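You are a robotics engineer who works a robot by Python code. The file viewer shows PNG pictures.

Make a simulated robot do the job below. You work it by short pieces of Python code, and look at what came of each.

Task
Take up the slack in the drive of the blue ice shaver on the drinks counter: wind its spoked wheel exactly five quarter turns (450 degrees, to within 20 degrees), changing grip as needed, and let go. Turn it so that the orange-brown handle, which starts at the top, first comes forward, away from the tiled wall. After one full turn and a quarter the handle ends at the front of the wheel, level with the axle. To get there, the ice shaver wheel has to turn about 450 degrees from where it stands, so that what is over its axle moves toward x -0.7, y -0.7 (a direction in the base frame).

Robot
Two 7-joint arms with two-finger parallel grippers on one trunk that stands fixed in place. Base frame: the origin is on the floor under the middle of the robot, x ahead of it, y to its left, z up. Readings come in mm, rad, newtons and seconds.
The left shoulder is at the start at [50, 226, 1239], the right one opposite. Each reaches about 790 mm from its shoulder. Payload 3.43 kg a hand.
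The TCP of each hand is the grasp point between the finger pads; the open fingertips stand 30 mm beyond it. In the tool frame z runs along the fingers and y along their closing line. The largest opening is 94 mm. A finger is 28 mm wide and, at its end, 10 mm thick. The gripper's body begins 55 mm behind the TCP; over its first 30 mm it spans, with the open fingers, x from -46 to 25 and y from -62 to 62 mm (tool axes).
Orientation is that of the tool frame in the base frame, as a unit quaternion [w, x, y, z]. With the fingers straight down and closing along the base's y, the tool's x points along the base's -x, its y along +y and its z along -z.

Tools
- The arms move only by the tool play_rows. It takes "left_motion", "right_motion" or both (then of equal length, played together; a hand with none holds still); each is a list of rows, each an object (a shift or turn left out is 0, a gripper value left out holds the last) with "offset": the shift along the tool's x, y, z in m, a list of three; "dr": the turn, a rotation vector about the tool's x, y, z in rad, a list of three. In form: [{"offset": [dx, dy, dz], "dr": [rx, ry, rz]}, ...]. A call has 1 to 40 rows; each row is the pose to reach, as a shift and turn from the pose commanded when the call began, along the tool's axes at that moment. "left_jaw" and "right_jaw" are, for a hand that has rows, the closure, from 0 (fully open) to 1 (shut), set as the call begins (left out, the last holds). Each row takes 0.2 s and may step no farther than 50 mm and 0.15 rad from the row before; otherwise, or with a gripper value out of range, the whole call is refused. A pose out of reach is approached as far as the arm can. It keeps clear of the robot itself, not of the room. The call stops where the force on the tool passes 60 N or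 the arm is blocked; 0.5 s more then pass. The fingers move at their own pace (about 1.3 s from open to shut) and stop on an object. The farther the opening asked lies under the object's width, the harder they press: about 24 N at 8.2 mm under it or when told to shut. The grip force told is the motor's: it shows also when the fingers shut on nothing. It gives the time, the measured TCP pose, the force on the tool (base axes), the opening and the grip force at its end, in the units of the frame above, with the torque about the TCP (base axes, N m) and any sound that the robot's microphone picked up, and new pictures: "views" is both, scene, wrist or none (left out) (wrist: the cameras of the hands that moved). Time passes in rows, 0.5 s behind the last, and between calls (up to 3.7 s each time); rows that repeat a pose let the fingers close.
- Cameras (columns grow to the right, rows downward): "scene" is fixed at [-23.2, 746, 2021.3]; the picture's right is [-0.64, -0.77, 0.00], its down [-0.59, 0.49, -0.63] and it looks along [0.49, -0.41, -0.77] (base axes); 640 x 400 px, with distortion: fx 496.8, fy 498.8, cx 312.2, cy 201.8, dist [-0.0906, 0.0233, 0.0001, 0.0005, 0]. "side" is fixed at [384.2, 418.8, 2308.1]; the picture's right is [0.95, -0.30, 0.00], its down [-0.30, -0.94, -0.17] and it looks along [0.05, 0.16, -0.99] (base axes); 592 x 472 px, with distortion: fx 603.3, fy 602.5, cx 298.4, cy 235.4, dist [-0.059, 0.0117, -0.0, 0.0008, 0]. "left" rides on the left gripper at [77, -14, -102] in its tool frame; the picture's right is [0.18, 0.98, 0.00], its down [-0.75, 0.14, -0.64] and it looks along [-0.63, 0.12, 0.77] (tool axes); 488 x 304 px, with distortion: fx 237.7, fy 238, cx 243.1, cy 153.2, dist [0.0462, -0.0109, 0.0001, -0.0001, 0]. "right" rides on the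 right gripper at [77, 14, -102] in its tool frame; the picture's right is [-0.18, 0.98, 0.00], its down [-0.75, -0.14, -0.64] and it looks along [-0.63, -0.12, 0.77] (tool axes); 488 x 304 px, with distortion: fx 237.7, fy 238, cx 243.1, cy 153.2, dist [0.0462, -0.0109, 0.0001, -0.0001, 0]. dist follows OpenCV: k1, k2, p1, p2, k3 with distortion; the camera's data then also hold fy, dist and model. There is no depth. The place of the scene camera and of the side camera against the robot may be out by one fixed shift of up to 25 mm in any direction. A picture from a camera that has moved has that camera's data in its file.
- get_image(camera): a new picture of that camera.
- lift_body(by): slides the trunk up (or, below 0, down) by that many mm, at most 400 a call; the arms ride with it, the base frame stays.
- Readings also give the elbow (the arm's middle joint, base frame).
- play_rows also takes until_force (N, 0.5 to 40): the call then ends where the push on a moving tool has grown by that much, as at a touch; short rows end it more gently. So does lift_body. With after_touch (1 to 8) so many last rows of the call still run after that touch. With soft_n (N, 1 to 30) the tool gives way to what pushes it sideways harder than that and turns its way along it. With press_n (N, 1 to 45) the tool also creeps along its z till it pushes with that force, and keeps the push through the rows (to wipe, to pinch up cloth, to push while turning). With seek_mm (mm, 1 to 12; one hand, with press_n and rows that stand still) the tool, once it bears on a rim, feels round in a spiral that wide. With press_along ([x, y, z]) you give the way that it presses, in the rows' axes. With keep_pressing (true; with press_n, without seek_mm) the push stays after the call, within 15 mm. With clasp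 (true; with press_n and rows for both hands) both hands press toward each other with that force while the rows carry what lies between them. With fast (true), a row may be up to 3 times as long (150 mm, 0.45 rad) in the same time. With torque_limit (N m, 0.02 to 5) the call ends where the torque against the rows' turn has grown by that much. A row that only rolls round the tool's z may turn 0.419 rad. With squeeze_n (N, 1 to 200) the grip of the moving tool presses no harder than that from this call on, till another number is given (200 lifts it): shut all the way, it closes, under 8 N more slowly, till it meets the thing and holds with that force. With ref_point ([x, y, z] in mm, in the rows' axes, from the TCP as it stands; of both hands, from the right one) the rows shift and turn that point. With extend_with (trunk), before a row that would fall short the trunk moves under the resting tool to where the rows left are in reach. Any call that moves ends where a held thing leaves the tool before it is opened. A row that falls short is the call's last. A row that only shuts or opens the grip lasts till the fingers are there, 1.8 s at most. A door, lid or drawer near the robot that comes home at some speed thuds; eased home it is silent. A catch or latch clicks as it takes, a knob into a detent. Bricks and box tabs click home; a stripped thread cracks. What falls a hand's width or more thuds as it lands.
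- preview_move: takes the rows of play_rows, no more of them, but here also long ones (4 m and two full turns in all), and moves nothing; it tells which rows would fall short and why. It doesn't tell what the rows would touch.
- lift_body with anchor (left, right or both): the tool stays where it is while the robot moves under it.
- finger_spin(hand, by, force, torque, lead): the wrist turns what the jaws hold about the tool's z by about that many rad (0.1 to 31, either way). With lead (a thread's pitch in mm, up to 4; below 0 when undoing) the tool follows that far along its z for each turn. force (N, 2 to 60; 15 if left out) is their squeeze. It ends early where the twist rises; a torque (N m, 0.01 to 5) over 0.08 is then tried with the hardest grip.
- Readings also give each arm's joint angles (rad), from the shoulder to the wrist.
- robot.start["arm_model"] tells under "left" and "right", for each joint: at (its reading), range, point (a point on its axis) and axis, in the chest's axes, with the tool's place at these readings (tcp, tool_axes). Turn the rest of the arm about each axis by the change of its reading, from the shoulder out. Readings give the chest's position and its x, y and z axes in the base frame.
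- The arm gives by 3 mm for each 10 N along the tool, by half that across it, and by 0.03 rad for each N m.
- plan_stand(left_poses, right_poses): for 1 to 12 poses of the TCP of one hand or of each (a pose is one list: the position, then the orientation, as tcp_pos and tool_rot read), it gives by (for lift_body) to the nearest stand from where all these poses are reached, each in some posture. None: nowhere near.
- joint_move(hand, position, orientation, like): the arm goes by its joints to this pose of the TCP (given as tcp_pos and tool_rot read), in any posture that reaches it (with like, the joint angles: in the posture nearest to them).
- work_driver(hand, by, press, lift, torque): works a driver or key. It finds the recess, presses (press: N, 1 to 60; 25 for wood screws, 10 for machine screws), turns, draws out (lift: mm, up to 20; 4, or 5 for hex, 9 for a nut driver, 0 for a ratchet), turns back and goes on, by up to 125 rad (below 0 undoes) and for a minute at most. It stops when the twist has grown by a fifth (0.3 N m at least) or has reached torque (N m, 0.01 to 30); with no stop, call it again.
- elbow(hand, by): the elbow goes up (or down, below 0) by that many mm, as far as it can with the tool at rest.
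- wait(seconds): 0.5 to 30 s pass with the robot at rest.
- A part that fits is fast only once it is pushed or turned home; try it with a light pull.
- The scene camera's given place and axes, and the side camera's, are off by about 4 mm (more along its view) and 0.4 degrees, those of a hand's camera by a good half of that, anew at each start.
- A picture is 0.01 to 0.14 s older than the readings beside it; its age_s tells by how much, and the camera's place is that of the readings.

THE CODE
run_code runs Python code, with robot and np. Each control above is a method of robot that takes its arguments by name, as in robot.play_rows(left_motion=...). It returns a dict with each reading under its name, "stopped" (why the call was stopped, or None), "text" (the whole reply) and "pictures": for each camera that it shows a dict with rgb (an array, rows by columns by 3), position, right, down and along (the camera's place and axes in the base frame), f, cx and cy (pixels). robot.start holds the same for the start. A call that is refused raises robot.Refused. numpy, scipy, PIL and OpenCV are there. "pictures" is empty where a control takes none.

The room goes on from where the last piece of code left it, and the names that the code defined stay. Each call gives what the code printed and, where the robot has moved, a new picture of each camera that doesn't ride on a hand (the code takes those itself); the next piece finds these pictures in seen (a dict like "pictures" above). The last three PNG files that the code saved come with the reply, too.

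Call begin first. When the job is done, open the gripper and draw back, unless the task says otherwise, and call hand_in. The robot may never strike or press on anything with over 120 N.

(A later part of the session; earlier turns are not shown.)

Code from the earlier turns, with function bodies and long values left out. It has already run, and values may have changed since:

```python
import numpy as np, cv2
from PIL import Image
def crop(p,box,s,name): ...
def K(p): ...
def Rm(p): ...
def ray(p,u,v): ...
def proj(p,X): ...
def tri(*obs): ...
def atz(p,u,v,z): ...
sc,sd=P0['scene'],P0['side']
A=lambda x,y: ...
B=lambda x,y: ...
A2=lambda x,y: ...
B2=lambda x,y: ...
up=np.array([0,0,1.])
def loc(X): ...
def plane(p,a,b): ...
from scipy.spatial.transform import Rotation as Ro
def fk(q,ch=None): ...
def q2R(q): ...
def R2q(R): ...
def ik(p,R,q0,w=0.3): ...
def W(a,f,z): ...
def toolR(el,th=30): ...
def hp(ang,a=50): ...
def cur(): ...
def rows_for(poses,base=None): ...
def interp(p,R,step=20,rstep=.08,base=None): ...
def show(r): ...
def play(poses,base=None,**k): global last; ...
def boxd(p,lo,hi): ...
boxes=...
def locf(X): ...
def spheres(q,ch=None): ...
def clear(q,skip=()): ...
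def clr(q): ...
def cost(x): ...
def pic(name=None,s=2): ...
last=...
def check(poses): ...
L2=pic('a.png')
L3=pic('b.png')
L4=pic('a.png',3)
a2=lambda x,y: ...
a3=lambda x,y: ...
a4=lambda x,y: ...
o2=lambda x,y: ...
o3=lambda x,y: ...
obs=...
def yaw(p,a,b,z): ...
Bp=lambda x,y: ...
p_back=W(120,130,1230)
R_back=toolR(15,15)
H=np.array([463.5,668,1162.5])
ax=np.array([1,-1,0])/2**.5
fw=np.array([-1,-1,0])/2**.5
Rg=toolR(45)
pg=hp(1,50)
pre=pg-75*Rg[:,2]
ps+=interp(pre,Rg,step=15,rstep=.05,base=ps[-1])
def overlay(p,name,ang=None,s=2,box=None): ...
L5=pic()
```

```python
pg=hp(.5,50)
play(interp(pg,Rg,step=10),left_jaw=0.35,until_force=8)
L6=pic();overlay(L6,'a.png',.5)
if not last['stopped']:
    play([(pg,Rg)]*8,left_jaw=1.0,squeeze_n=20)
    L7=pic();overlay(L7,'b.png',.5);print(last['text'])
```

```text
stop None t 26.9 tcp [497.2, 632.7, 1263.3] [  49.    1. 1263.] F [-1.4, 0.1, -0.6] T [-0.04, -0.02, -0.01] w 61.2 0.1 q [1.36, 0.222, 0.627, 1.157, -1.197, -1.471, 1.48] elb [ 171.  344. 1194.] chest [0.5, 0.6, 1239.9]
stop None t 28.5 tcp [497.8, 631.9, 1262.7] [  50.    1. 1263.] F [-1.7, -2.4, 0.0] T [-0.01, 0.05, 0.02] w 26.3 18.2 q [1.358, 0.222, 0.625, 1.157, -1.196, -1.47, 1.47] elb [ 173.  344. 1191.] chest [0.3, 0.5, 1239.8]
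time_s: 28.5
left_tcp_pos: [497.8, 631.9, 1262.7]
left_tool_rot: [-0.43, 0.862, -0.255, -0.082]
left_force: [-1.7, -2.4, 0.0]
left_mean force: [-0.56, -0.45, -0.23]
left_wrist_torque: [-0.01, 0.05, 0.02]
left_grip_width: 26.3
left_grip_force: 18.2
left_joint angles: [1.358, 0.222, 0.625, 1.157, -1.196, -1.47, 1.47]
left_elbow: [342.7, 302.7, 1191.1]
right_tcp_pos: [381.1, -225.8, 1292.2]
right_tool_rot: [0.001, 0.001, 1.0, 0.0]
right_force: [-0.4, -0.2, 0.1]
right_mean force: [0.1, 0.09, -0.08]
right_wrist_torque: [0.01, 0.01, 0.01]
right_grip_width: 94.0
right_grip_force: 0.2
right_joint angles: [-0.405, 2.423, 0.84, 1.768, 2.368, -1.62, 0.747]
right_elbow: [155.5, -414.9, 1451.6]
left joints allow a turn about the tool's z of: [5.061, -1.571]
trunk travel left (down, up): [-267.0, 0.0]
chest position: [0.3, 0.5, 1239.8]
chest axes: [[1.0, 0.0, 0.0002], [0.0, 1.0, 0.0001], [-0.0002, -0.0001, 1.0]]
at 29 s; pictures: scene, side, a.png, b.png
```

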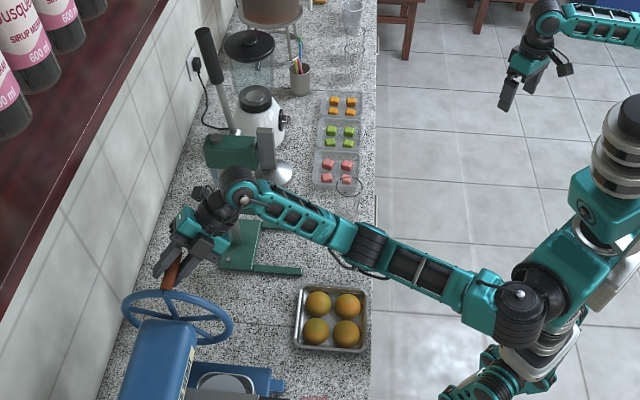

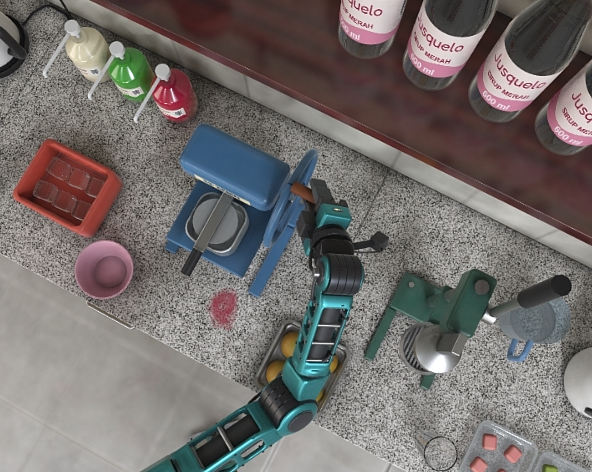

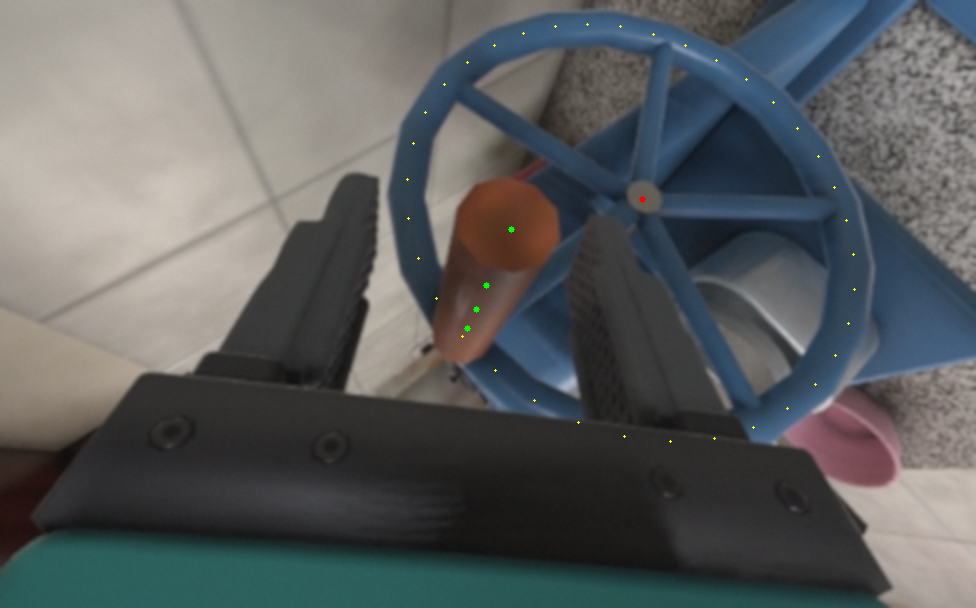

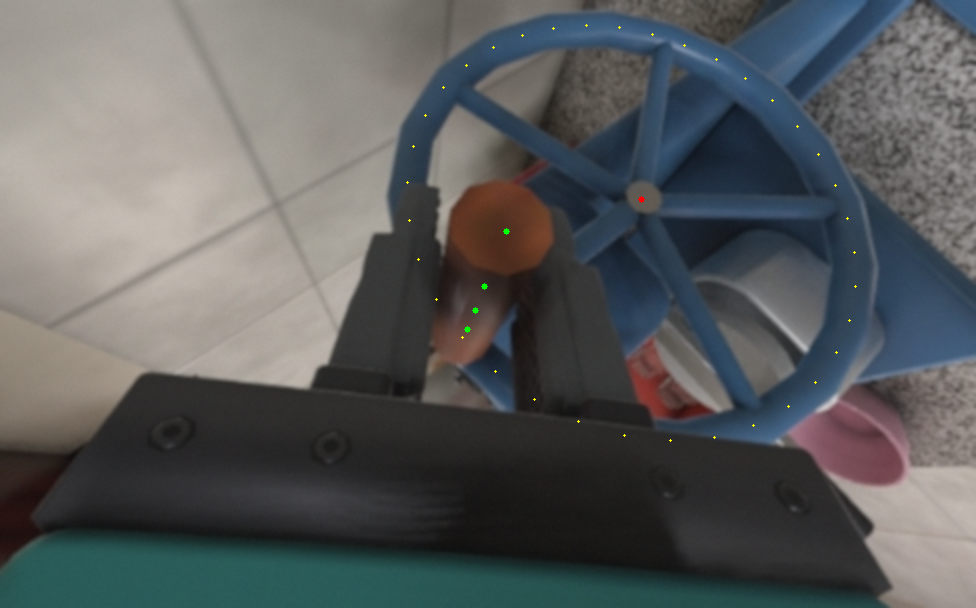

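```python
cmd=(pg,Rg);ang=.5;el=45
def arc(a1,e1,step=3,**k):
    global cmd,ang,el
    n=int(max(1,np.ceil(abs(a1-ang)/step),np.ceil(abs(e1-el)/step)))
    ps=[(hp(ang+(a1-ang)*s),toolR(el+(e1-el)*s)) for s in np.arange(1,n+1)/n]
    ps+=[ps[-1]]*2
    r=play(ps,base=cmd,**k)
    if r['stopped']: cmd=cur()
    else: cmd=ps[-1];ang=a1;el=e1
    p,R=cur();l=locf(p)-[0,0,H[2]];t=np.arctan2(l[1],l[2])
    F=np.array(r.get('left_mean force',r['left_force']));rad=np.cos(t)*up+np.sin(t)*fw;tan=np.cos(t)*fw-np.sin(t)*up
    print('  angle %.1f r %.1f a %.1f | Ft %.1f Fr %.1f Fa %.1f Ta %.2f roterr %.3f'%(np.degrees(t)%360,np.hypot(l[1],l[2]),l[0],F@tan,F@rad,F@ax,np.array(r['left_wrist_torque'])@ax,np.linalg.norm(Ro.from_matrix(R@cmd[1].T).as_rotvec())),[x for x in r['text'].split('\n') if 'sound' in x or 'hear' in x])
    return r
arc(22.5,23,until_force=25)
L8=pic();overlay(L8,'a.png',ang)
```

```text
stop None t 30.7 tcp [471.3, 604.9, 1255.6] [  50.   39. 1256.] F [1.2, 2.0, -0.2] T [0.08, 0.09, -0.05] w 26.3 19.2 q [1.058, 0.077, 0.618, 1.625, -1.086, -1.229, 1.545] elb [ 189.  388. 1106.] chest [0.8, 1.0, 1239.9]
  angle 22.8 r 101.0 a 50.1 | Ft -2.7 Fr -0.6 Fa -0.6 Ta -0.01 roterr 0.006 []
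at 31 s; pictures: scene, side, a.png
```

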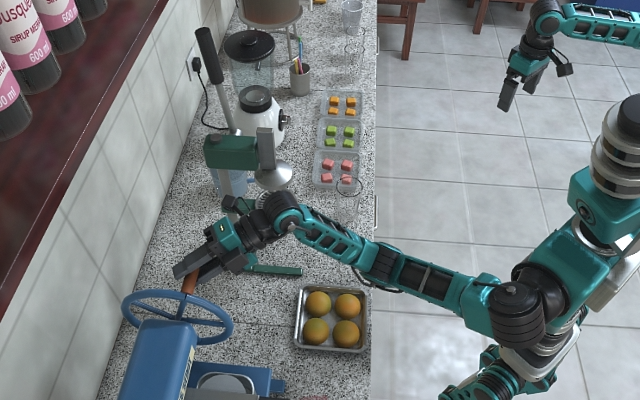

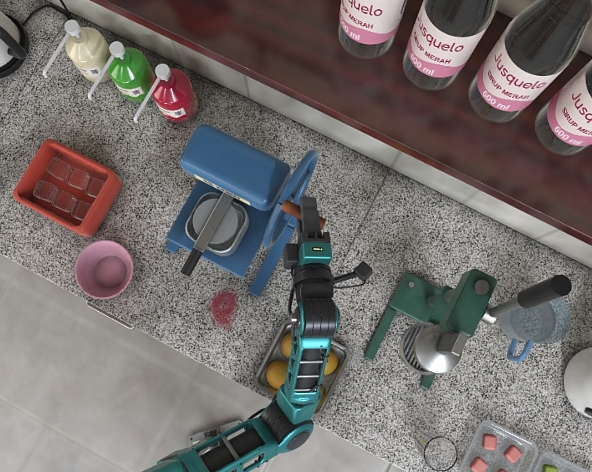

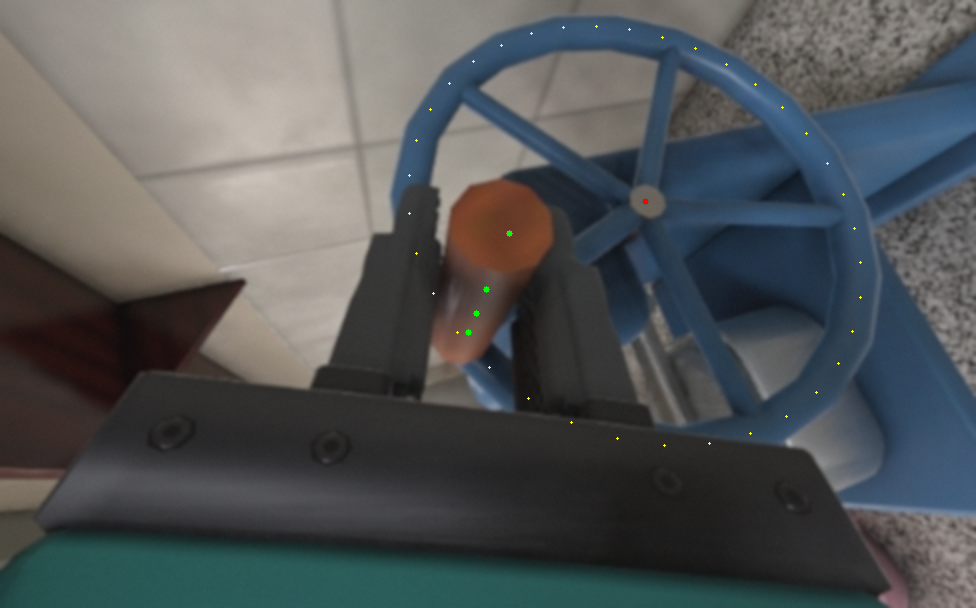

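```python
arc(45,23,until_force=20)
L9=pic();overlay(L9,'a.png',ang)
im=np.hstack([p['rgb'][70:200,190:310] for p in (L8,L9)]);Image.fromarray(im).resize((1200,650),Image.BICUBIC).save('b.png')
```

```text
stop None t 32.9 tcp [448.0, 582.6, 1237.8] [  49.   71. 1238.] F [0.5, 1.5, 5.8] T [0.13, -0.21, 0.0] w 26.3 19.3 q [0.962, 0.002, 0.621, 1.791, -1.075, -1.239, 1.513] elb [ 194.  415. 1079.] chest [0.1, 0.1, 1239.9]
  angle 43.5 r 103.7 a 49.4 | Ft -4.3 Fr 3.8 Fa -0.7 Ta 0.24 roterr 0.014 []
at 33 s; pictures: scene, side, a.png, b.png
```

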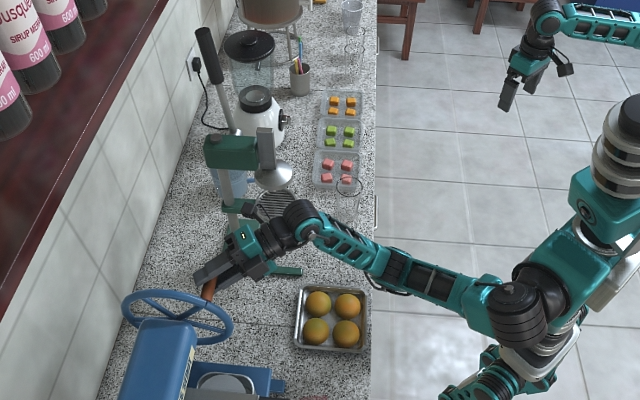

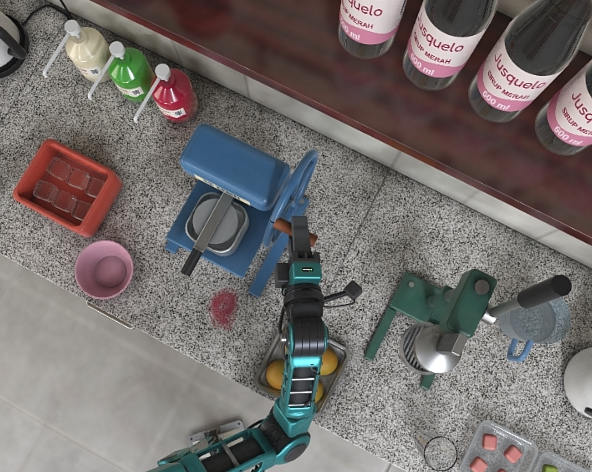

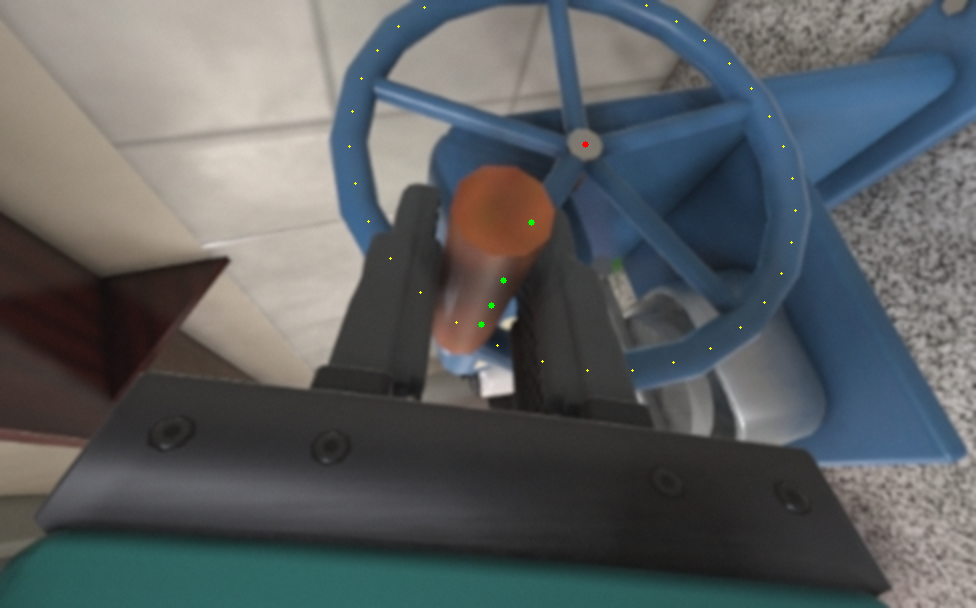

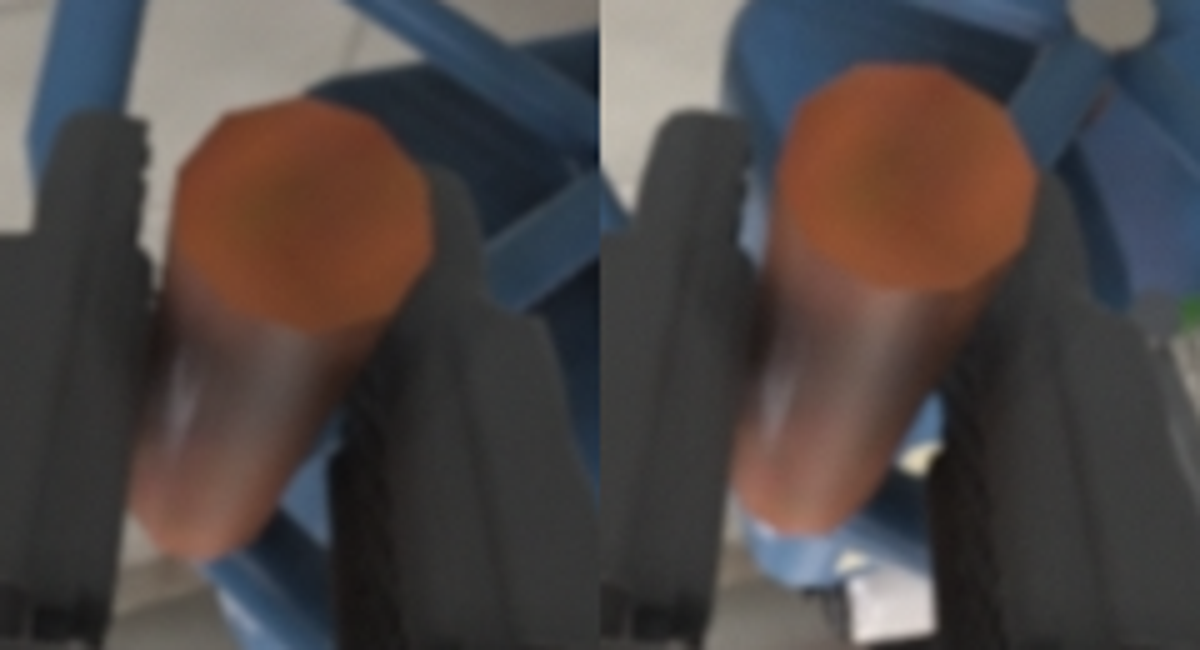

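```python
def measure(p,guess,span=25):
    hsv=cv2.cvtColor(p['rgb'],cv2.COLOR_RGB2HSV)
    m=((hsv[...,0]<16)|(hsv[...,0]>174))&(hsv[...,1]>60)&(hsv[...,2]>55)
    m=cv2.resize(m.astype(np.uint8),None,fx=3,fy=3,interpolation=cv2.INTER_NEAREST)>0
    th=np.linspace(0,2*np.pi,20,endpoint=False);circ=13*(np.outer(np.cos(th),fw)+np.outer(np.sin(th),up))
    best=[]
    for a in np.arange(guess-span,guess+span,.5):
        pts=(proj(p,np.vstack([hp(a,81)+circ,hp(a,30)+circ]))+.5)*3
        k=np.zeros(m.shape,np.uint8);cv2.fillConvexPoly(k,cv2.convexHull(np.clip(pts,-3000,3000).astype(np.int32)),1);k=k>0
        best.append((m[k].mean() if k.any() else 0,a))
    best=np.array(best);i=best[:,0]>=best[:,0].max()-.02
    return round(best[i,1].mean(),1),round(best[:,0].max(),2)
print(measure(L6,0),measure(L8,22),measure(L9,45))
arc(43,23)
play([cmd]*5,base=cmd,left_jaw=.45)
La=pic();print(measure(La,43))
arc(42,52)
Lb=pic();m_=measure(Lb,43);print(m_);overlay(Lb,'a.png',m_[0])
```

```text
(np.float64(-0.2), np.float64(0.79)) (np.float64(21.8), np.float64(0.68)) (np.float64(41.8), np.float64(0.72))
stop None t 33.6 tcp [448.4, 582.9, 1238.2] [  49.   71. 1238.] F [-2.6, -3.4, 1.2] T [-0.01, -0.06, -0.02] w 26.3 19.0 q [0.97, 0.005, 0.621, 1.784, -1.079, -1.248, 1.508] elb [ 193.  412. 1081.] chest [-0.7, 0.1, 1238.6]
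  angle 43.1 r 103.7 a 49.5 | Ft 3.3 Fr 4.4 Fa -0.1 Ta 0.04 roterr 0.006 []
stop None t 35.6 tcp [449.3, 582.8, 1236.6] [  50.   70. 1237.] F [0.0, 0.1, 0.0] T [-0.01, 0.01, 0.03] w 51.5 0.1 q [0.969, 0.005, 0.623, 1.784, -1.077, -1.246, 1.508] elb [ 193.  412. 1081.] chest [-0.1, -0.0, 1239.9]
(np.float64(41.8), np.float64(0.78))
stop None t 38.1 tcp [450.0, 584.9, 1238.2] [  49.   68. 1238.] F [-0.6, 0.4, 0.7] T [0.01, 0.0, 0.01] w 51.5 0.0 q [1.244, 0.094, 0.648, 1.471, -1.246, -1.623, 1.274] elb [ 196.  370. 1161.] chest [-0.1, -0.0, 1239.9]
  angle 42.1 r 102.0 a 49.2 | Ft -0.1 Fr 0.1 Fa -0.1 Ta 0.01 roterr 0.006 []
(np.float64(40.2), np.float64(0.77))
at 38 s; pictures: scene, side, a.png
```

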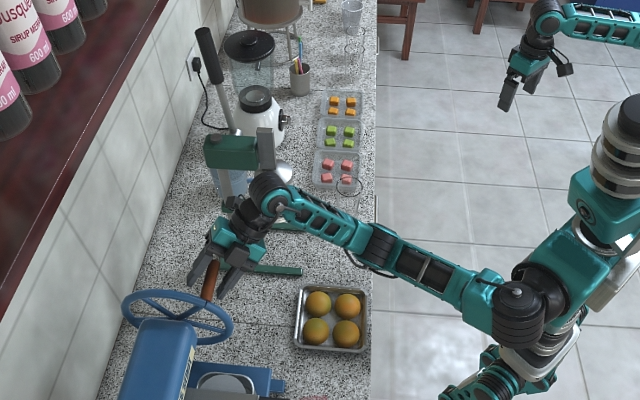

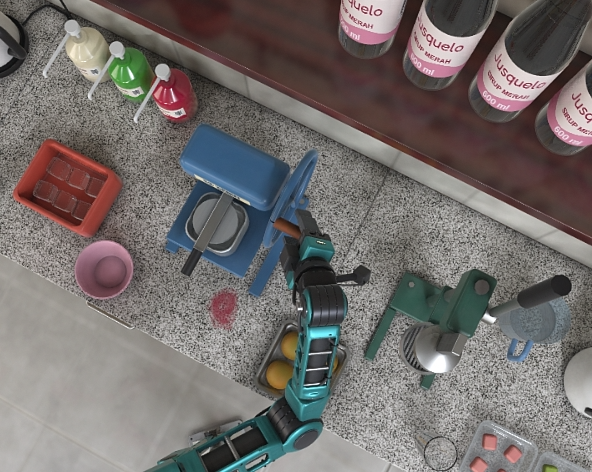

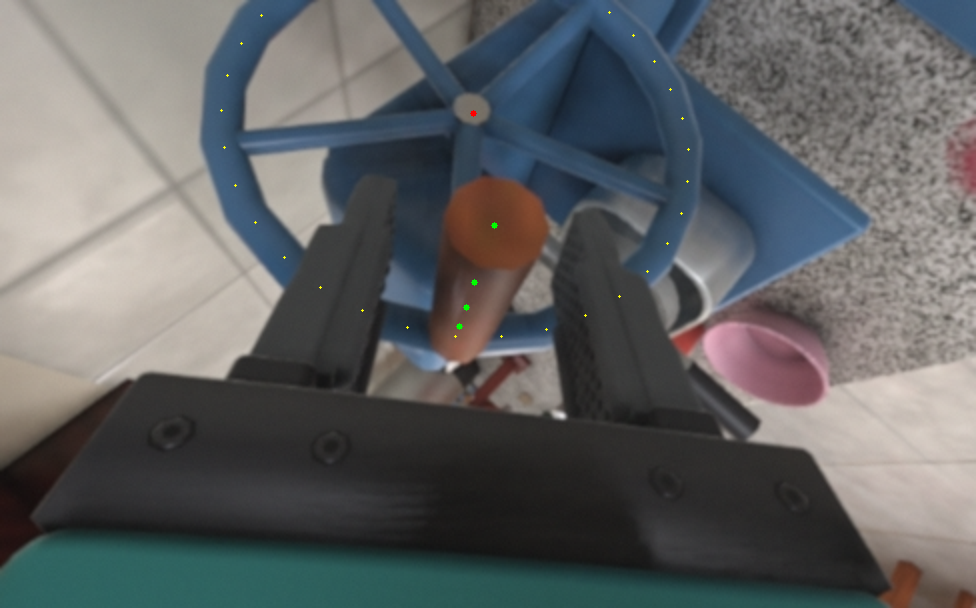

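```python
plan=[(41,86,52),(86,131,58),(131,176,60),(176,221,55),(221,261,42),(261,301,34),(301,346,42),(346,396,50),(396,450,58)]
q=np.array(last['left_joint angles']);print(list(boxes)+['head'])
allp=[]
for a0,a1,e0 in plan:
    for a,e in ((a0,e0),((a0+a1)/2,e0-(a1-a0)/2),(a1,e0-(a1-a0))):
        q,er=ik(hp(a),toolR(e),q,w=1.);print(a,e,q,round(er,1),loc(fk(q)[2][3]),clr(q).round());allp.append((hp(a),toolR(e)))
print(robot.preview_move(left_motion=rows_for(allp[:15],cmd))['text'])
print(robot.preview_move(left_motion=rows_for(allp[12:],cmd))['text'])
```

```text
['shelf', 'juicer', 'lever', 'wheel', 'shaver', 'wall', 'counter', 'head']
41 52 [ 1.26  0.09  0.66  1.46 -1.27 -1.61  1.28] 0.0 [ 201.  370. 1162.] [192.  97. 176.   9.  36. 231. 157. 278.]
63.5 29.5 [ 0.93 -0.04  0.64  1.84 -1.1  -1.33  1.44] 0.0 [ 201.  424. 1071.] [278. 108. 188.  14.  27. 266.  68. 225.]
86 7 [ 0.59 -0.09  0.62  1.96 -1.06 -0.95  1.86] 0.0 [162. 486. 996.] [328. 108. 211.  14.  27. 292.  36. 160.]
86 58 [ 1.09  0.    0.72  1.63 -1.26 -1.65  1.23] 0.0 [ 208.  399. 1113.] [250. 102. 192.  11.  27. 264. 108. 251.]
108.5 35.5 [ 0.8  -0.09  0.7   1.84 -1.07 -1.3   1.49] 0.0 [ 193.  452. 1039.] [342. 108. 214.  14.  27. 268.  46. 196.]
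131 13 [ 0.55 -0.09  0.68  1.8  -1.09 -0.89  1.96] 0.0 [153. 493. 988.] [398. 108. 241.  14.  27. 263.  33. 152.]
131 60 [ 0.99  0.02  0.78  1.51 -1.17 -1.55  1.35] 0.0 [ 191.  405. 1083.] [295. 100. 194.   5.  27. 239.  78. 243.]
153.5 37.5 [ 0.79 -0.01  0.77  1.57 -1.05 -1.18  1.64] 0.0 [ 173.  435. 1036.] [362. 105. 221.   5.  27. 216.  37. 211.]
176 15 [ 0.66  0.05  0.72  1.45 -1.16 -0.81  2.14] 0.0 [ 141.  445. 1008.] [412. 105. 253.   5.  27. 192.  16. 200.]
176 55 [ 1.02  0.15  0.81  1.18 -1.13 -1.35  1.58] 0.0 [ 164.  377. 1094.] [314. 103. 193.   5.  27. 171.  61. 268.]
198.5 32.5 [ 0.91  0.16  0.77  1.18 -1.11 -1.    1.88] 0.0 [ 149.  388. 1067.] [355. 105. 212.   5.  27. 141.  57. 257.]
221 10 [ 0.83  0.26  0.64  1.05 -1.31 -0.73  2.44] 0.0 [ 118.  383. 1053.] [388. 105. 233.   5.  27. 123.  48. 263.]
221 42 [ 1.13  0.31  0.75  0.83 -1.17 -1.1   1.87] 0.0 [ 135.  343. 1130.] [305. 105. 191.   5.  27. 102.  80. 302.]
241.0 22.0 [ 1.04  0.31  0.68  0.88 -1.23 -0.85  2.16] 0.0 [ 127.  350. 1107.] [327. 105. 200.   5.  27.  92. 102. 295.]
261 2 [ 0.96  0.38  0.52  0.86 -1.43 -0.71  2.66] 0.0 [ 104.  350. 1092.] [338. 105. 211.   5.  27.  96.  87. 297.]
261 34 [ 1.28  0.4   0.66  0.63 -1.23 -1.01  2.02] 0.0 [ 120.  323. 1175.] [260. 105. 179.   5.  27.  73. 138. 322.]
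281.0 14.0 [ 1.12  0.34  0.62  0.88 -1.26 -0.81  2.21] 0.0 [ 126.  340. 1130.] [281. 105. 183.   5.  27.  87. 125. 306.]
301 -6 [ 0.97  0.36  0.51  1.01 -1.43 -0.69  2.63] 0.0 [ 110.  351. 1095.] [271. 105. 189.   5.  27. 106.  90. 295.]
301 42 [ 1.5   0.42  0.65  0.52 -1.28 -1.19  1.87] 0.0 [ 119.  316. 1236.] [175. 106. 173.   5.  30.  82. 208. 330.]
323.5 19.5 [ 1.19  0.25  0.65  1.12 -1.17 -0.99  1.85] 0.0 [ 156.  347. 1146.] [215. 105. 174.   5.  32. 122. 141. 298.]
346 -3 [ 0.96  0.18  0.62  1.41 -1.21 -0.75  2.11] 0.0 [ 153.  380. 1081.] [226. 105. 177.   5.  29. 171.  76. 266.]
346 50 [ 1.49  0.28  0.68  0.89 -1.29 -1.44  1.54] 0.0 [ 157.  332. 1232.] [128. 103. 173.  14.  36. 141. 227. 314.]
371.0 25.0 [ 1.14  0.09  0.65  1.51 -1.13 -1.21  1.55] 0.0 [ 191.  377. 1128.] [207. 100. 176.   8.  36. 197. 123. 271.]
396 0 [ 0.8   0.    0.62  1.81 -1.09 -0.87  1.86] 0.0 [ 174.  433. 1039.] [246. 108. 181.   9.  27. 257.  38. 213.]
396 58 [ 1.36  0.11  0.71  1.33 -1.35 -1.64  1.26] 0.0 [ 200.  362. 1190.] [166.  97. 176.  12.  36. 223. 185. 287.]
423.0 31.0 [ 0.97 -0.06  0.67  1.83 -1.13 -1.32  1.41] 0.0 [ 209.  424. 1080.] [276. 108. 187.  14.  28. 264.  77. 226.]
450 4 [ 0.57 -0.12  0.64  1.96 -1.1  -0.86  1.93] 0.0 [164. 496. 992.] [335. 108. 215.  14.  27. 295.  43. 149.]
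every row is in reach
every row is in reach
at 38 s; pictures: scene, side
```

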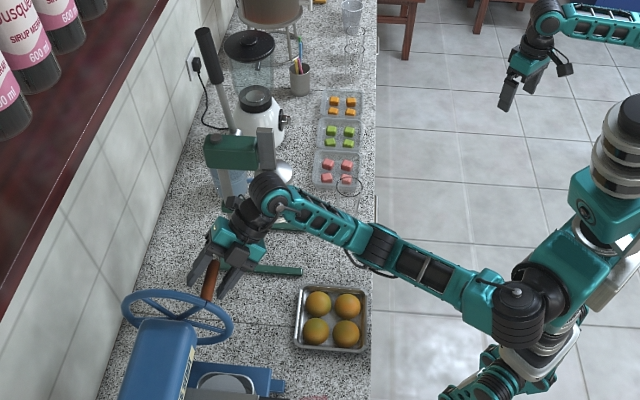

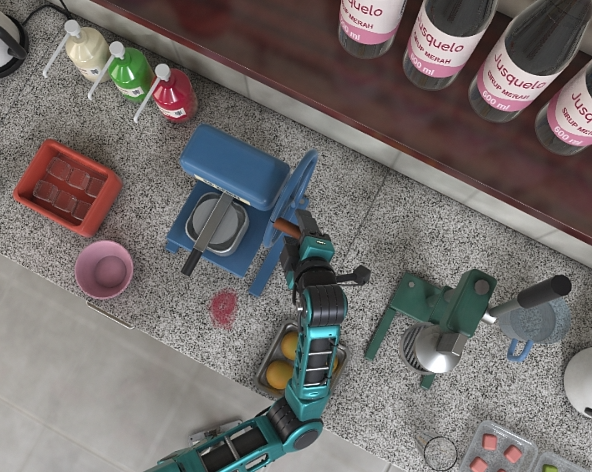

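```python
log=[]
def stroke(a1,e_next,img='a.png'):
    # grip, turn with the wheel, release, swing back
    r=play([cmd]*6,base=cmd,left_jaw=1.0,squeeze_n=20)
    assert 22<r['left_grip_width']<30,'grip'
    r=arc(a1,el-(a1-ang),until_force=22)
    assert not r['stopped'] and 22<r['left_grip_width']<30,'stroke'
    play([cmd]*5,base=cmd,left_jaw=.45)
    m=measure(pic(),ang);print('  released, handle at',m)
    assert abs(m[0]-ang)<6,'wheel moved'
    if e_next is not None:
        r=arc(ang,e_next,step=4,until_force=10);assert not r['stopped'],'swing'
    p=pic();m=measure(p,ang);print('  handle at',m);overlay(p,img,m[0]);log.append(m[0])
    assert abs(m[0]-ang)<6,'wheel moved'
arc(41,54)
stroke(86,60,'a.png');stroke(131,65,'b.png')
```

```text
stop None t 38.8 tcp [451.6, 586.0, 1238.8] [  50.   66. 1239.] F [-0.3, 0.8, 0.8] T [-0.05, -0.03, 0.04] w 51.5 0.0 q [1.265, 0.106, 0.648, 1.433, -1.26, -1.644, 1.269] elb [ 195.  367. 1168.] chest [-0.1, -0.1, 1239.9]
  angle 41.0 r 101.1 a 49.6 | Ft 0.2 Fr -0.0 Fa 0.3 Ta -0.01 roterr 0.008 []
stop None t 41.2 tcp [451.5, 585.8, 1238.7] [  50.   67. 1239.] F [-0.3, -0.2, 0.4] T [0.0, -0.03, 0.04] w 26.1 19.1 q [1.265, 0.106, 0.648, 1.433, -1.26, -1.644, 1.267] elb [ 195.  367. 1168.] chest [-0.1, -0.0, 1239.9]
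stop None t 44.9 tcp [425.3, 561.2, 1171.3] [  49.  103. 1171.] F [-0.7, -2.1, 3.0] T [0.05, -0.2, -0.04] w 26.1 19.0 q [0.635, -0.127, 0.649, 1.967, -1.065, -0.941, 1.789] elb [ 175.  489. 1002.] chest [-0.4, -0.4, 1239.9]
  angle 85.1 r 102.9 a 48.5 | Ft -2.1 Fr 2.5 Fa -0.0 Ta 0.18 roterr 0.004 []
stop None t 46.5 tcp [427.6, 561.7, 1169.9] [  50.  101. 1170.] F [-0.4, -0.3, 0.0] T [0.02, 0.03, -0.02] w 51.2 0.1 q [0.639, -0.126, 0.651, 1.963, -1.063, -0.948, 1.782] elb [ 176.  488. 1006.] chest [-0.1, -0.0, 1239.9]
  released, handle at (np.float64(84.2), np.float64(0.76))
stop None t 50.3 tcp [426.9, 560.3, 1167.7] [  50.  102. 1168.] F [0.5, 0.5, -0.4] T [-0.04, -0.01, 0.02] w 51.2 0.1 q [1.1, 0.021, 0.703, 1.6, -1.253, -1.684, 1.215] elb [ 203.  395. 1115.] chest [1.0, 0.6, 1238.1]
  angle 87.1 r 102.2 a 50.3 | Ft 0.3 Fr -0.1 Fa -0.1 Ta -0.02 roterr 0.006 []
  handle at (np.float64(82.2), np.float64(0.68))
stop None t 52.5 tcp [428.7, 562.3, 1168.9] [  50.   99. 1169.] F [4.2, 3.8, 1.3] T [-0.02, 0.0, 0.02] w 26.2 19.3 q [1.1, 0.024, 0.703, 1.595, -1.25, -1.679, 1.218] elb [ 202.  398. 1118.] chest [1.5, 1.1, 1238.1]
stop None t 56.2 tcp [444.5, 578.0, 1096.5] [  50.   77. 1096.] F [1.5, -0.3, 3.9] T [-0.05, -0.12, 0.07] w 26.2 18.8 q [0.59, -0.117, 0.721, 1.808, -1.072, -0.887, 1.88] elb [163. 495. 993.] chest [0.9, 0.2, 1238.2]
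  angle 130.6 r 101.5 a 50.2 | Ft -1.8 Fr -2.8 Fa 0.6 Ta 0.05 roterr 0.009 []
stop None t 58.0 tcp [444.1, 578.8, 1094.9] [  49.   77. 1095.] F [-0.3, -0.2, 1.0] T [0.0, -0.01, 0.01] w 51.3 0.0 q [0.588, -0.117, 0.721, 1.806, -1.073, -0.883, 1.885] elb [163. 495. 993.] chest [1.0, 0.6, 1238.1]
  released, handle at (np.float64(127.5), np.float64(0.79))
stop None t 61.2 tcp [443.9, 578.8, 1095.1] [  49.   77. 1095.] F [0.5, 0.1, 0.3] T [0.02, 0.0, -0.01] w 51.3 0.0 q [1.026, 0.047, 0.787, 1.443, -1.203, -1.607, 1.319] elb [ 188.  401. 1094.] chest [0.9, 0.6, 1238.1]
  angle 131.2 r 102.3 a 49.2 | Ft 0.1 Fr 0.3 Fa 0.1 Ta 0.01 roterr 0.011 []
  handle at (np.float64(128.5), np.float64(0.63))
at 61 s; pictures: scene, side, a.png, b.png
```

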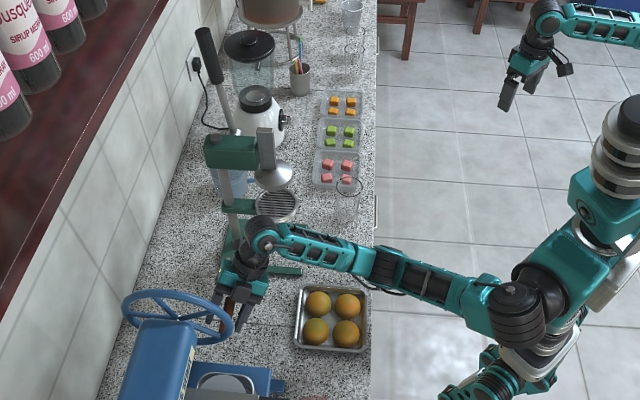

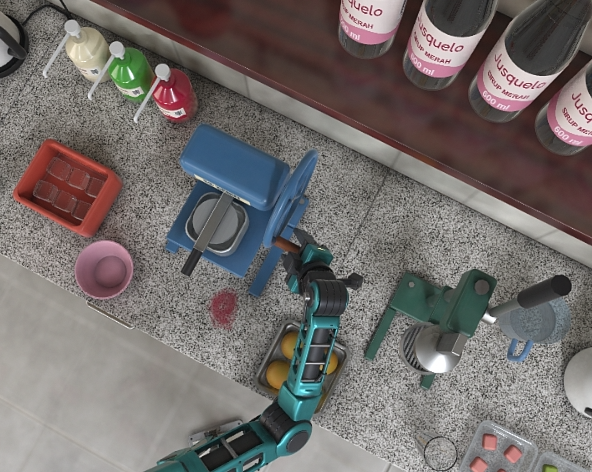

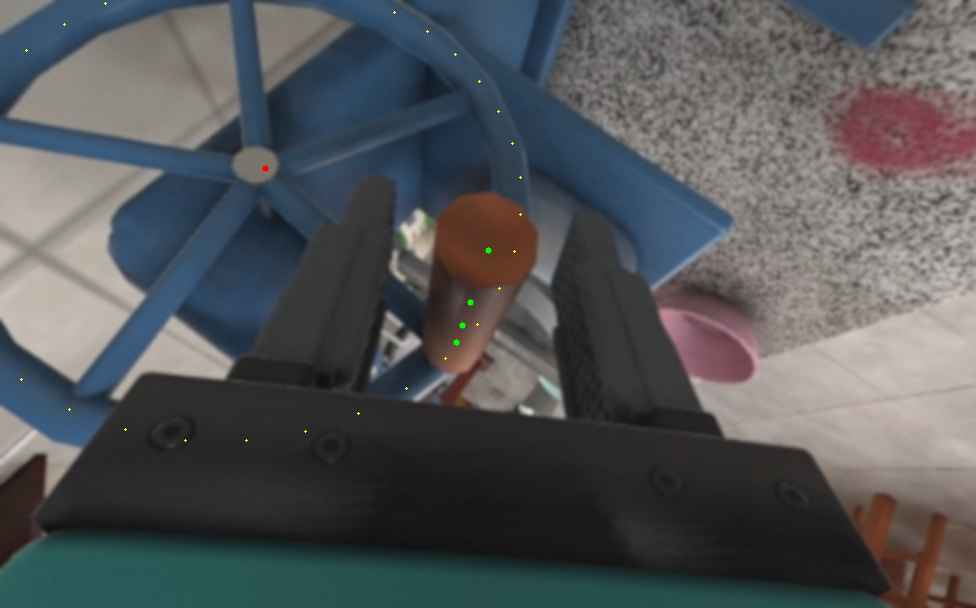

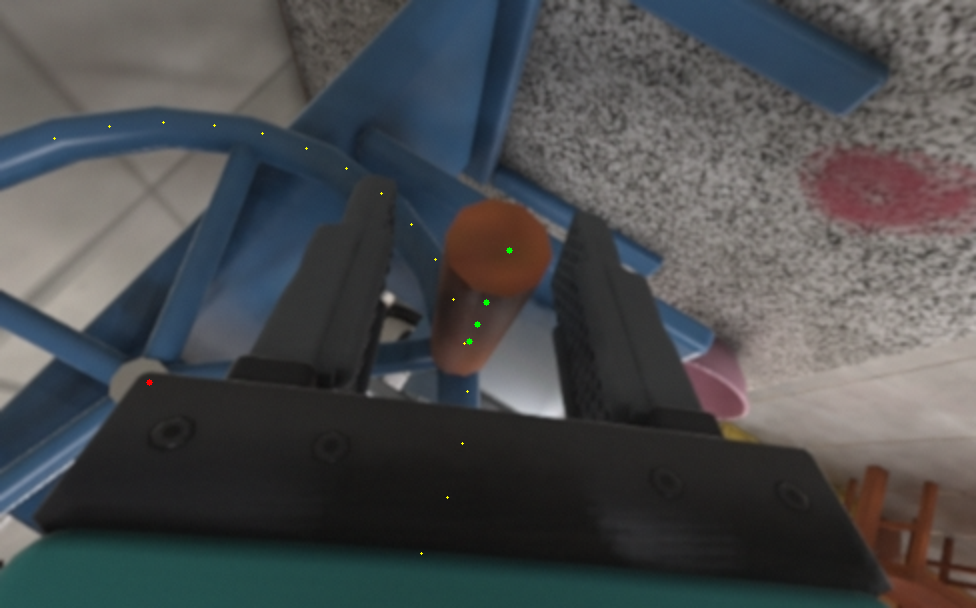

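```python
H=H-1.2*fw+.5*up
def recentre():
    r=arc(float(log[-1]),el,until_force=10);assert not r['stopped']
recentre();stroke(175,57,'a.png');recentre();stroke(221,42,'b.png')
```

```text
stop None t 62.0 tcp [442.7, 577.9, 1098.5] [  49.   80. 1098.] F [-0.2, -0.4, -0.2] T [0.0, 0.03, -0.01] w 51.3 0.0 q [1.028, 0.044, 0.784, 1.456, -1.206, -1.613, 1.312] elb [ 191.  398. 1096.] chest [1.0, 0.7, 1238.1]
  angle 129.0 r 102.5 a 49.0 | Ft -0.0 Fr -0.2 Fa -0.2 Ta -0.02 roterr 0.012 []
stop None t 64.4 tcp [443.0, 578.2, 1098.6] [  49.   79. 1099.] F [0.0, 0.4, 0.3] T [0.02, 0.04, -0.03] w 26.1 18.4 q [1.03, 0.045, 0.784, 1.452, -1.206, -1.613, 1.312] elb [ 191.  398. 1096.] chest [1.0, 0.6, 1238.1]
stop None t 68.2 tcp [492.2, 625.5, 1060.0] [  50.   11. 1060.] F [-3.3, -1.6, -0.5] T [-0.01, -0.13, -0.01] w 26.1 18.6 q [0.689, 0.038, 0.744, 1.447, -1.138, -0.841, 2.042] elb [ 146.  447. 1014.] chest [0.1, -0.1, 1239.2]
  angle 173.9 r 103.6 a 50.3 | Ft -3.7 Fr 0.0 Fa -0.8 Ta 0.08 roterr 0.004 []
stop None t 69.8 tcp [493.7, 626.7, 1061.6] [  51.    9. 1062.] F [1.3, 0.1, 0.0] T [-0.01, 0.01, 0.02] w 51.2 0.0 q [0.688, 0.038, 0.745, 1.449, -1.126, -0.836, 2.033] elb [ 146.  447. 1014.] chest [0.3, -0.1, 1239.2]
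  released, handle at (np.float64(173.2), np.float64(0.81))
stop None t 72.4 tcp [493.5, 627.4, 1061.6] [  50.    9. 1062.] F [-0.5, 0.0, 0.2] T [0.01, 0.0, 0.0] w 51.2 0.1 q [1.033, 0.168, 0.799, 1.143, -1.126, -1.377, 1.569] elb [ 160.  376. 1098.] chest [0.3, -0.2, 1239.2]
  angle 175.1 r 101.8 a 49.9 | Ft -0.1 Fr 0.2 Fa -0.2 Ta 0.01 roterr 0.006 []
  handle at (np.float64(175.2), np.float64(0.64))
stop None t 73.2 tcp [493.6, 627.4, 1061.6] [  50.    9. 1062.] F [0.5, -0.6, -0.1] T [0.0, 0.03, 0.0] w 51.2 0.2 q [1.033, 0.168, 0.799, 1.145, -1.124, -1.377, 1.571] elb [ 163.  377. 1098.] chest [0.3, -0.1, 1239.2]
  angle 175.1 r 101.8 a 50.0 | Ft -0.3 Fr 0.1 Fa -0.3 Ta -0.02 roterr 0.006 []
stop None t 75.4 tcp [493.6, 627.4, 1061.5] [  50.    9. 1062.] F [-0.1, -0.3, -0.5] T [0.01, 0.01, -0.02] w 26.4 19.4 q [1.033, 0.168, 0.799, 1.145, -1.124, -1.377, 1.571] elb [ 163.  377. 1098.] chest [0.3, -0.1, 1239.2]
stop None t 79.2 tcp [543.8, 678.7, 1084.7] [  49.  -63. 1085.] F [-4.6, -2.6, -0.2] T [0.1, 0.04, -0.05] w 26.4 19.1 q [0.836, 0.253, 0.654, 1.04, -1.304, -0.735, 2.403] elb [ 116.  383. 1055.] chest [-0.2, -0.5, 1239.2]
  angle 218.9 r 100.6 a 49.2 | Ft -4.1 Fr -3.4 Fa -0.9 Ta 0.04 roterr 0.003 []
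stop None t 82.3 tcp [545.6, 679.0, 1087.0] [  50.  -65. 1087.] F [0.1, -0.6, -0.4] T [0.01, 0.0, 0.0] w 51.4 0.1 q [0.836, 0.251, 0.654, 1.045, -1.302, -0.735, 2.398] elb [ 116.  383. 1055.] chest [0.3, -0.1, 1239.2]
  released, handle at (np.float64(220.0), np.float64(0.77))
stop None t 84.4 tcp [545.5, 680.0, 1085.4] [  49.  -65. 1085.] F [-0.3, 0.9, 0.1] T [0.02, -0.03, -0.04] w 51.4 0.1 q [1.134, 0.318, 0.73, 0.803, -1.164, -1.1, 1.878] elb [ 129.  342. 1135.] chest [0.3, -0.1, 1239.2]
  angle 220.1 r 101.4 a 49.5 | Ft -0.2 Fr 0.1 Fa 0.2 Ta 0.04 roterr 0.013 []
  handle at (np.float64(220.2), np.float64(0.75))
at 84 s; pictures: scene, side, a.png, b.png
```

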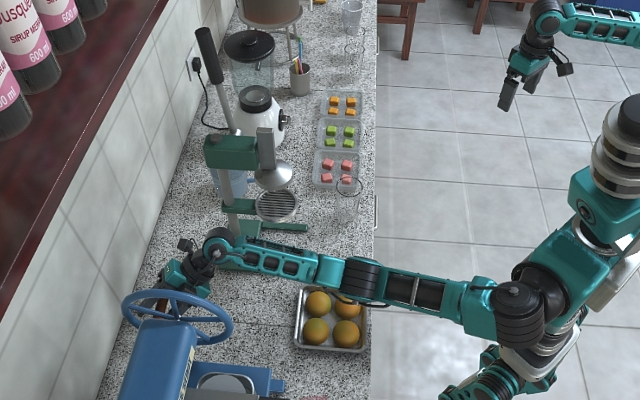

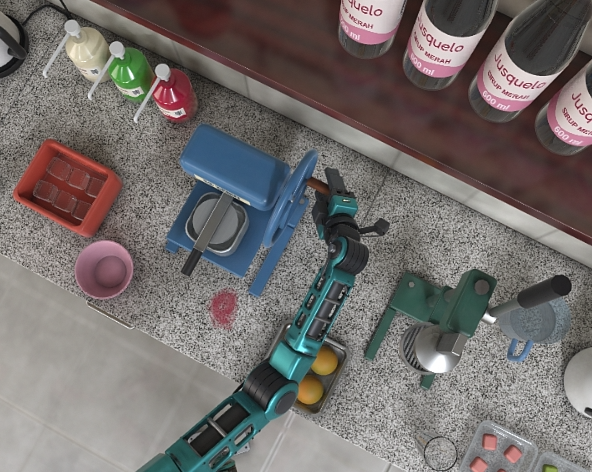

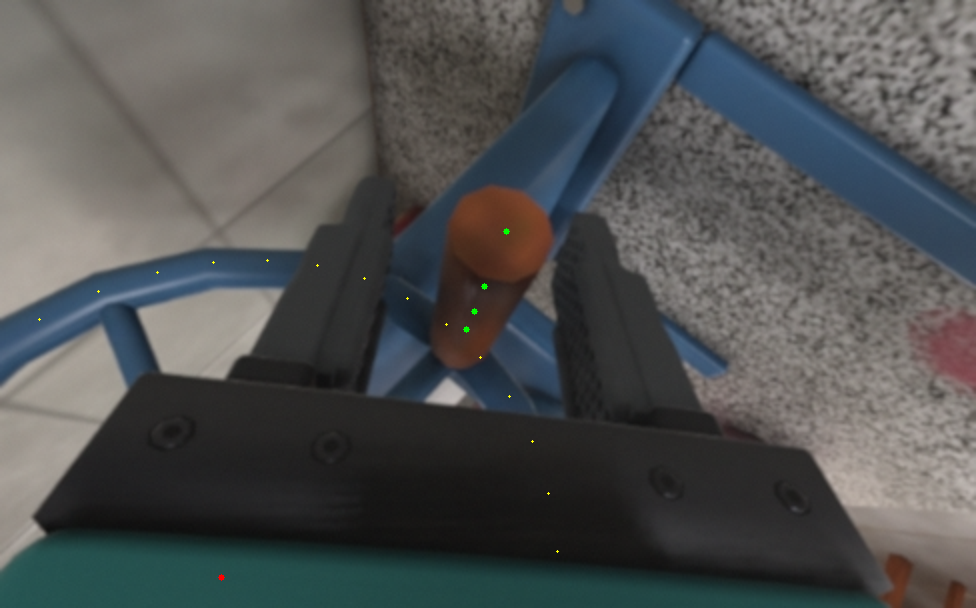

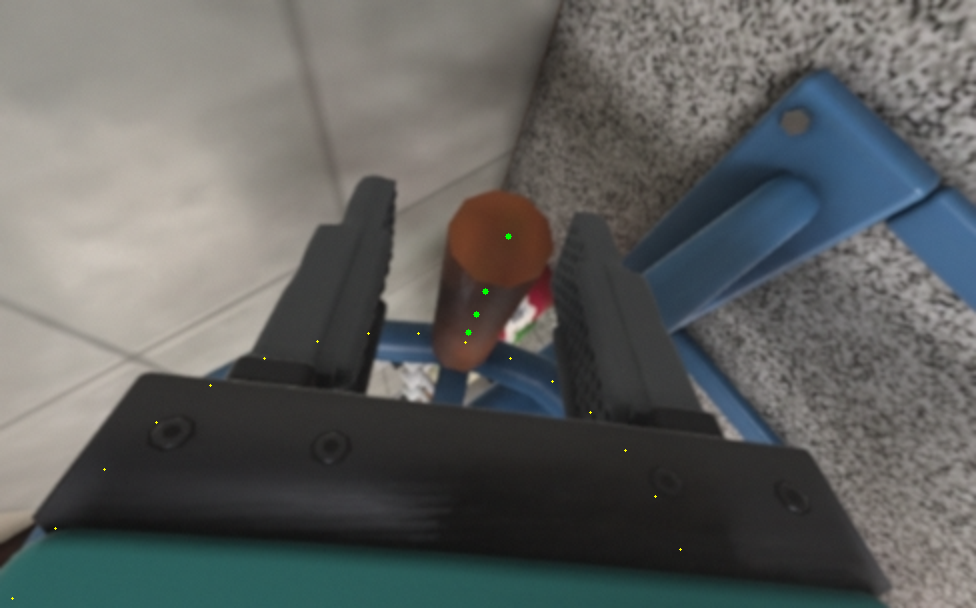

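```python
recentre();stroke(261,34,'a.png');recentre();stroke(301,40,'b.png')
```

```text
stop None t 85.2 tcp [545.7, 678.9, 1085.3] [  50.  -65. 1085.] F [-0.3, 0.6, -0.2] T [-0.01, 0.02, 0.01] w 51.4 0.1 q [1.127, 0.311, 0.731, 0.819, -1.161, -1.1, 1.874] elb [ 131.  347. 1133.] chest [0.3, -0.1, 1239.2]
  angle 219.8 r 101.1 a 50.4 | Ft 0.2 Fr -0.1 Fa 0.2 Ta -0.02 roterr 0.011 []
stop None t 87.6 tcp [545.9, 678.9, 1085.4] [  51.  -65. 1085.] F [-1.0, -0.8, 1.0] T [0.01, -0.02, 0.03] w 26.2 18.9 q [1.127, 0.311, 0.731, 0.817, -1.162, -1.101, 1.874] elb [ 131.  347. 1133.] chest [0.3, -0.1, 1239.2]
stop None t 91.1 tcp [568.1, 702.8, 1145.2] [  49.  -97. 1145.] F [-6.2, -4.4, -2.1] T [-0.01, 0.08, -0.03] w 26.2 19.2 q [0.949, 0.379, 0.513, 0.855, -1.431, -0.702, 2.686] elb [ 103.  352. 1092.] chest [-0.3, -0.4, 1239.2]
  angle 259.6 r 99.0 a 49.4 | Ft -3.5 Fr -7.4 Fa -1.1 Ta -0.06 roterr 0.009 []
stop None t 93.5 tcp [568.0, 701.9, 1144.6] [  50.  -97. 1145.] F [0.1, 0.1, -0.2] T [-0.01, 0.01, -0.04] w 51.5 0.0 q [0.948, 0.379, 0.511, 0.859, -1.433, -0.702, 2.686] elb [ 104.  356. 1089.] chest [0.3, -0.1, 1239.2]
  released, handle at (np.float64(261.8), np.float64(0.62))
stop None t 96.0 tcp [569.3, 702.5, 1147.3] [  50.  -98. 1147.] F [0.0, -0.2, 0.3] T [0.01, -0.01, -0.05] w 51.5 0.0 q [1.283, 0.405, 0.639, 0.613, -1.218, -1.009, 2.025] elb [ 117.  325. 1179.] chest [0.3, -0.1, 1239.2]
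  angle 260.9 r 99.3 a 50.4 | Ft -0.0 Fr -0.4 Fa 0.0 Ta 0.01 roterr 0.007 []
  handle at (np.float64(261.0), np.float64(0.58))
stop None t 96.8 tcp [569.5, 702.3, 1147.2] [  51.  -98. 1147.] F [-0.4, -0.1, -0.8] T [0.02, -0.01, 0.02] w 51.5 0.1 q [1.283, 0.405, 0.641, 0.613, -1.218, -1.007, 2.025] elb [ 118.  325. 1177.] chest [0.3, -0.1, 1239.2]
  angle 260.8 r 99.3 a 50.7 | Ft 0.2 Fr 0.2 Fa -0.1 Ta 0.02 roterr 0.007 []
stop None t 99.0 tcp [570.0, 702.2, 1145.4] [  51.  -98. 1145.] F [-3.4, -2.6, -0.7] T [0.07, -0.05, -0.03] w 26.3 18.8 q [1.281, 0.405, 0.641, 0.613, -1.218, -1.009, 2.025] elb [ 118.  325. 1177.] chest [-0.0, -0.2, 1239.2]
stop None t 102.5 tcp [559.7, 693.6, 1210.3] [  50.  -85. 1210.] F [-4.0, -1.7, -6.9] T [-0.07, 0.06, -0.09] w 26.3 19.3 q [0.965, 0.363, 0.499, 1.005, -1.405, -0.693, 2.618] elb [ 111.  353. 1092.] chest [0.3, 0.3, 1239.2]
  angle 299.1 r 97.2 a 49.9 | Ft -2.9 Fr -5.6 Fa -1.1 Ta -0.09 roterr 0.014 []
stop None t 104.4 tcp [559.7, 693.6, 1210.2] [  50.  -85. 1210.] F [0.6, -0.3, -0.1] T [0.02, 0.01, -0.01] w 51.3 0.1 q [0.965, 0.365, 0.499, 1.004, -1.405, -0.693, 2.62] elb [ 111.  353. 1095.] chest [0.3, -0.1, 1239.2]
  released, handle at (np.float64(299.8), np.float64(0.72))
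stop None t 107.4 tcp [560.7, 695.2, 1214.4] [  49.  -87. 1214.] F [-0.9, 0.1, 0.1] T [0.0, 0.03, 0.0] w 51.3 0.1 q [1.466, 0.424, 0.59, 0.555, -1.213, -1.176, 1.876] elb [ 114.  319. 1228.] chest [0.4, -0.1, 1239.2]
  angle 300.6 r 100.8 a 49.5 | Ft -0.1 Fr -0.1 Fa 0.5 Ta -0.02 roterr 0.010 []
  handle at (np.float64(302.0), np.float64(0.77))
at 107 s; pictures: scene, side, a.png, b.png
```

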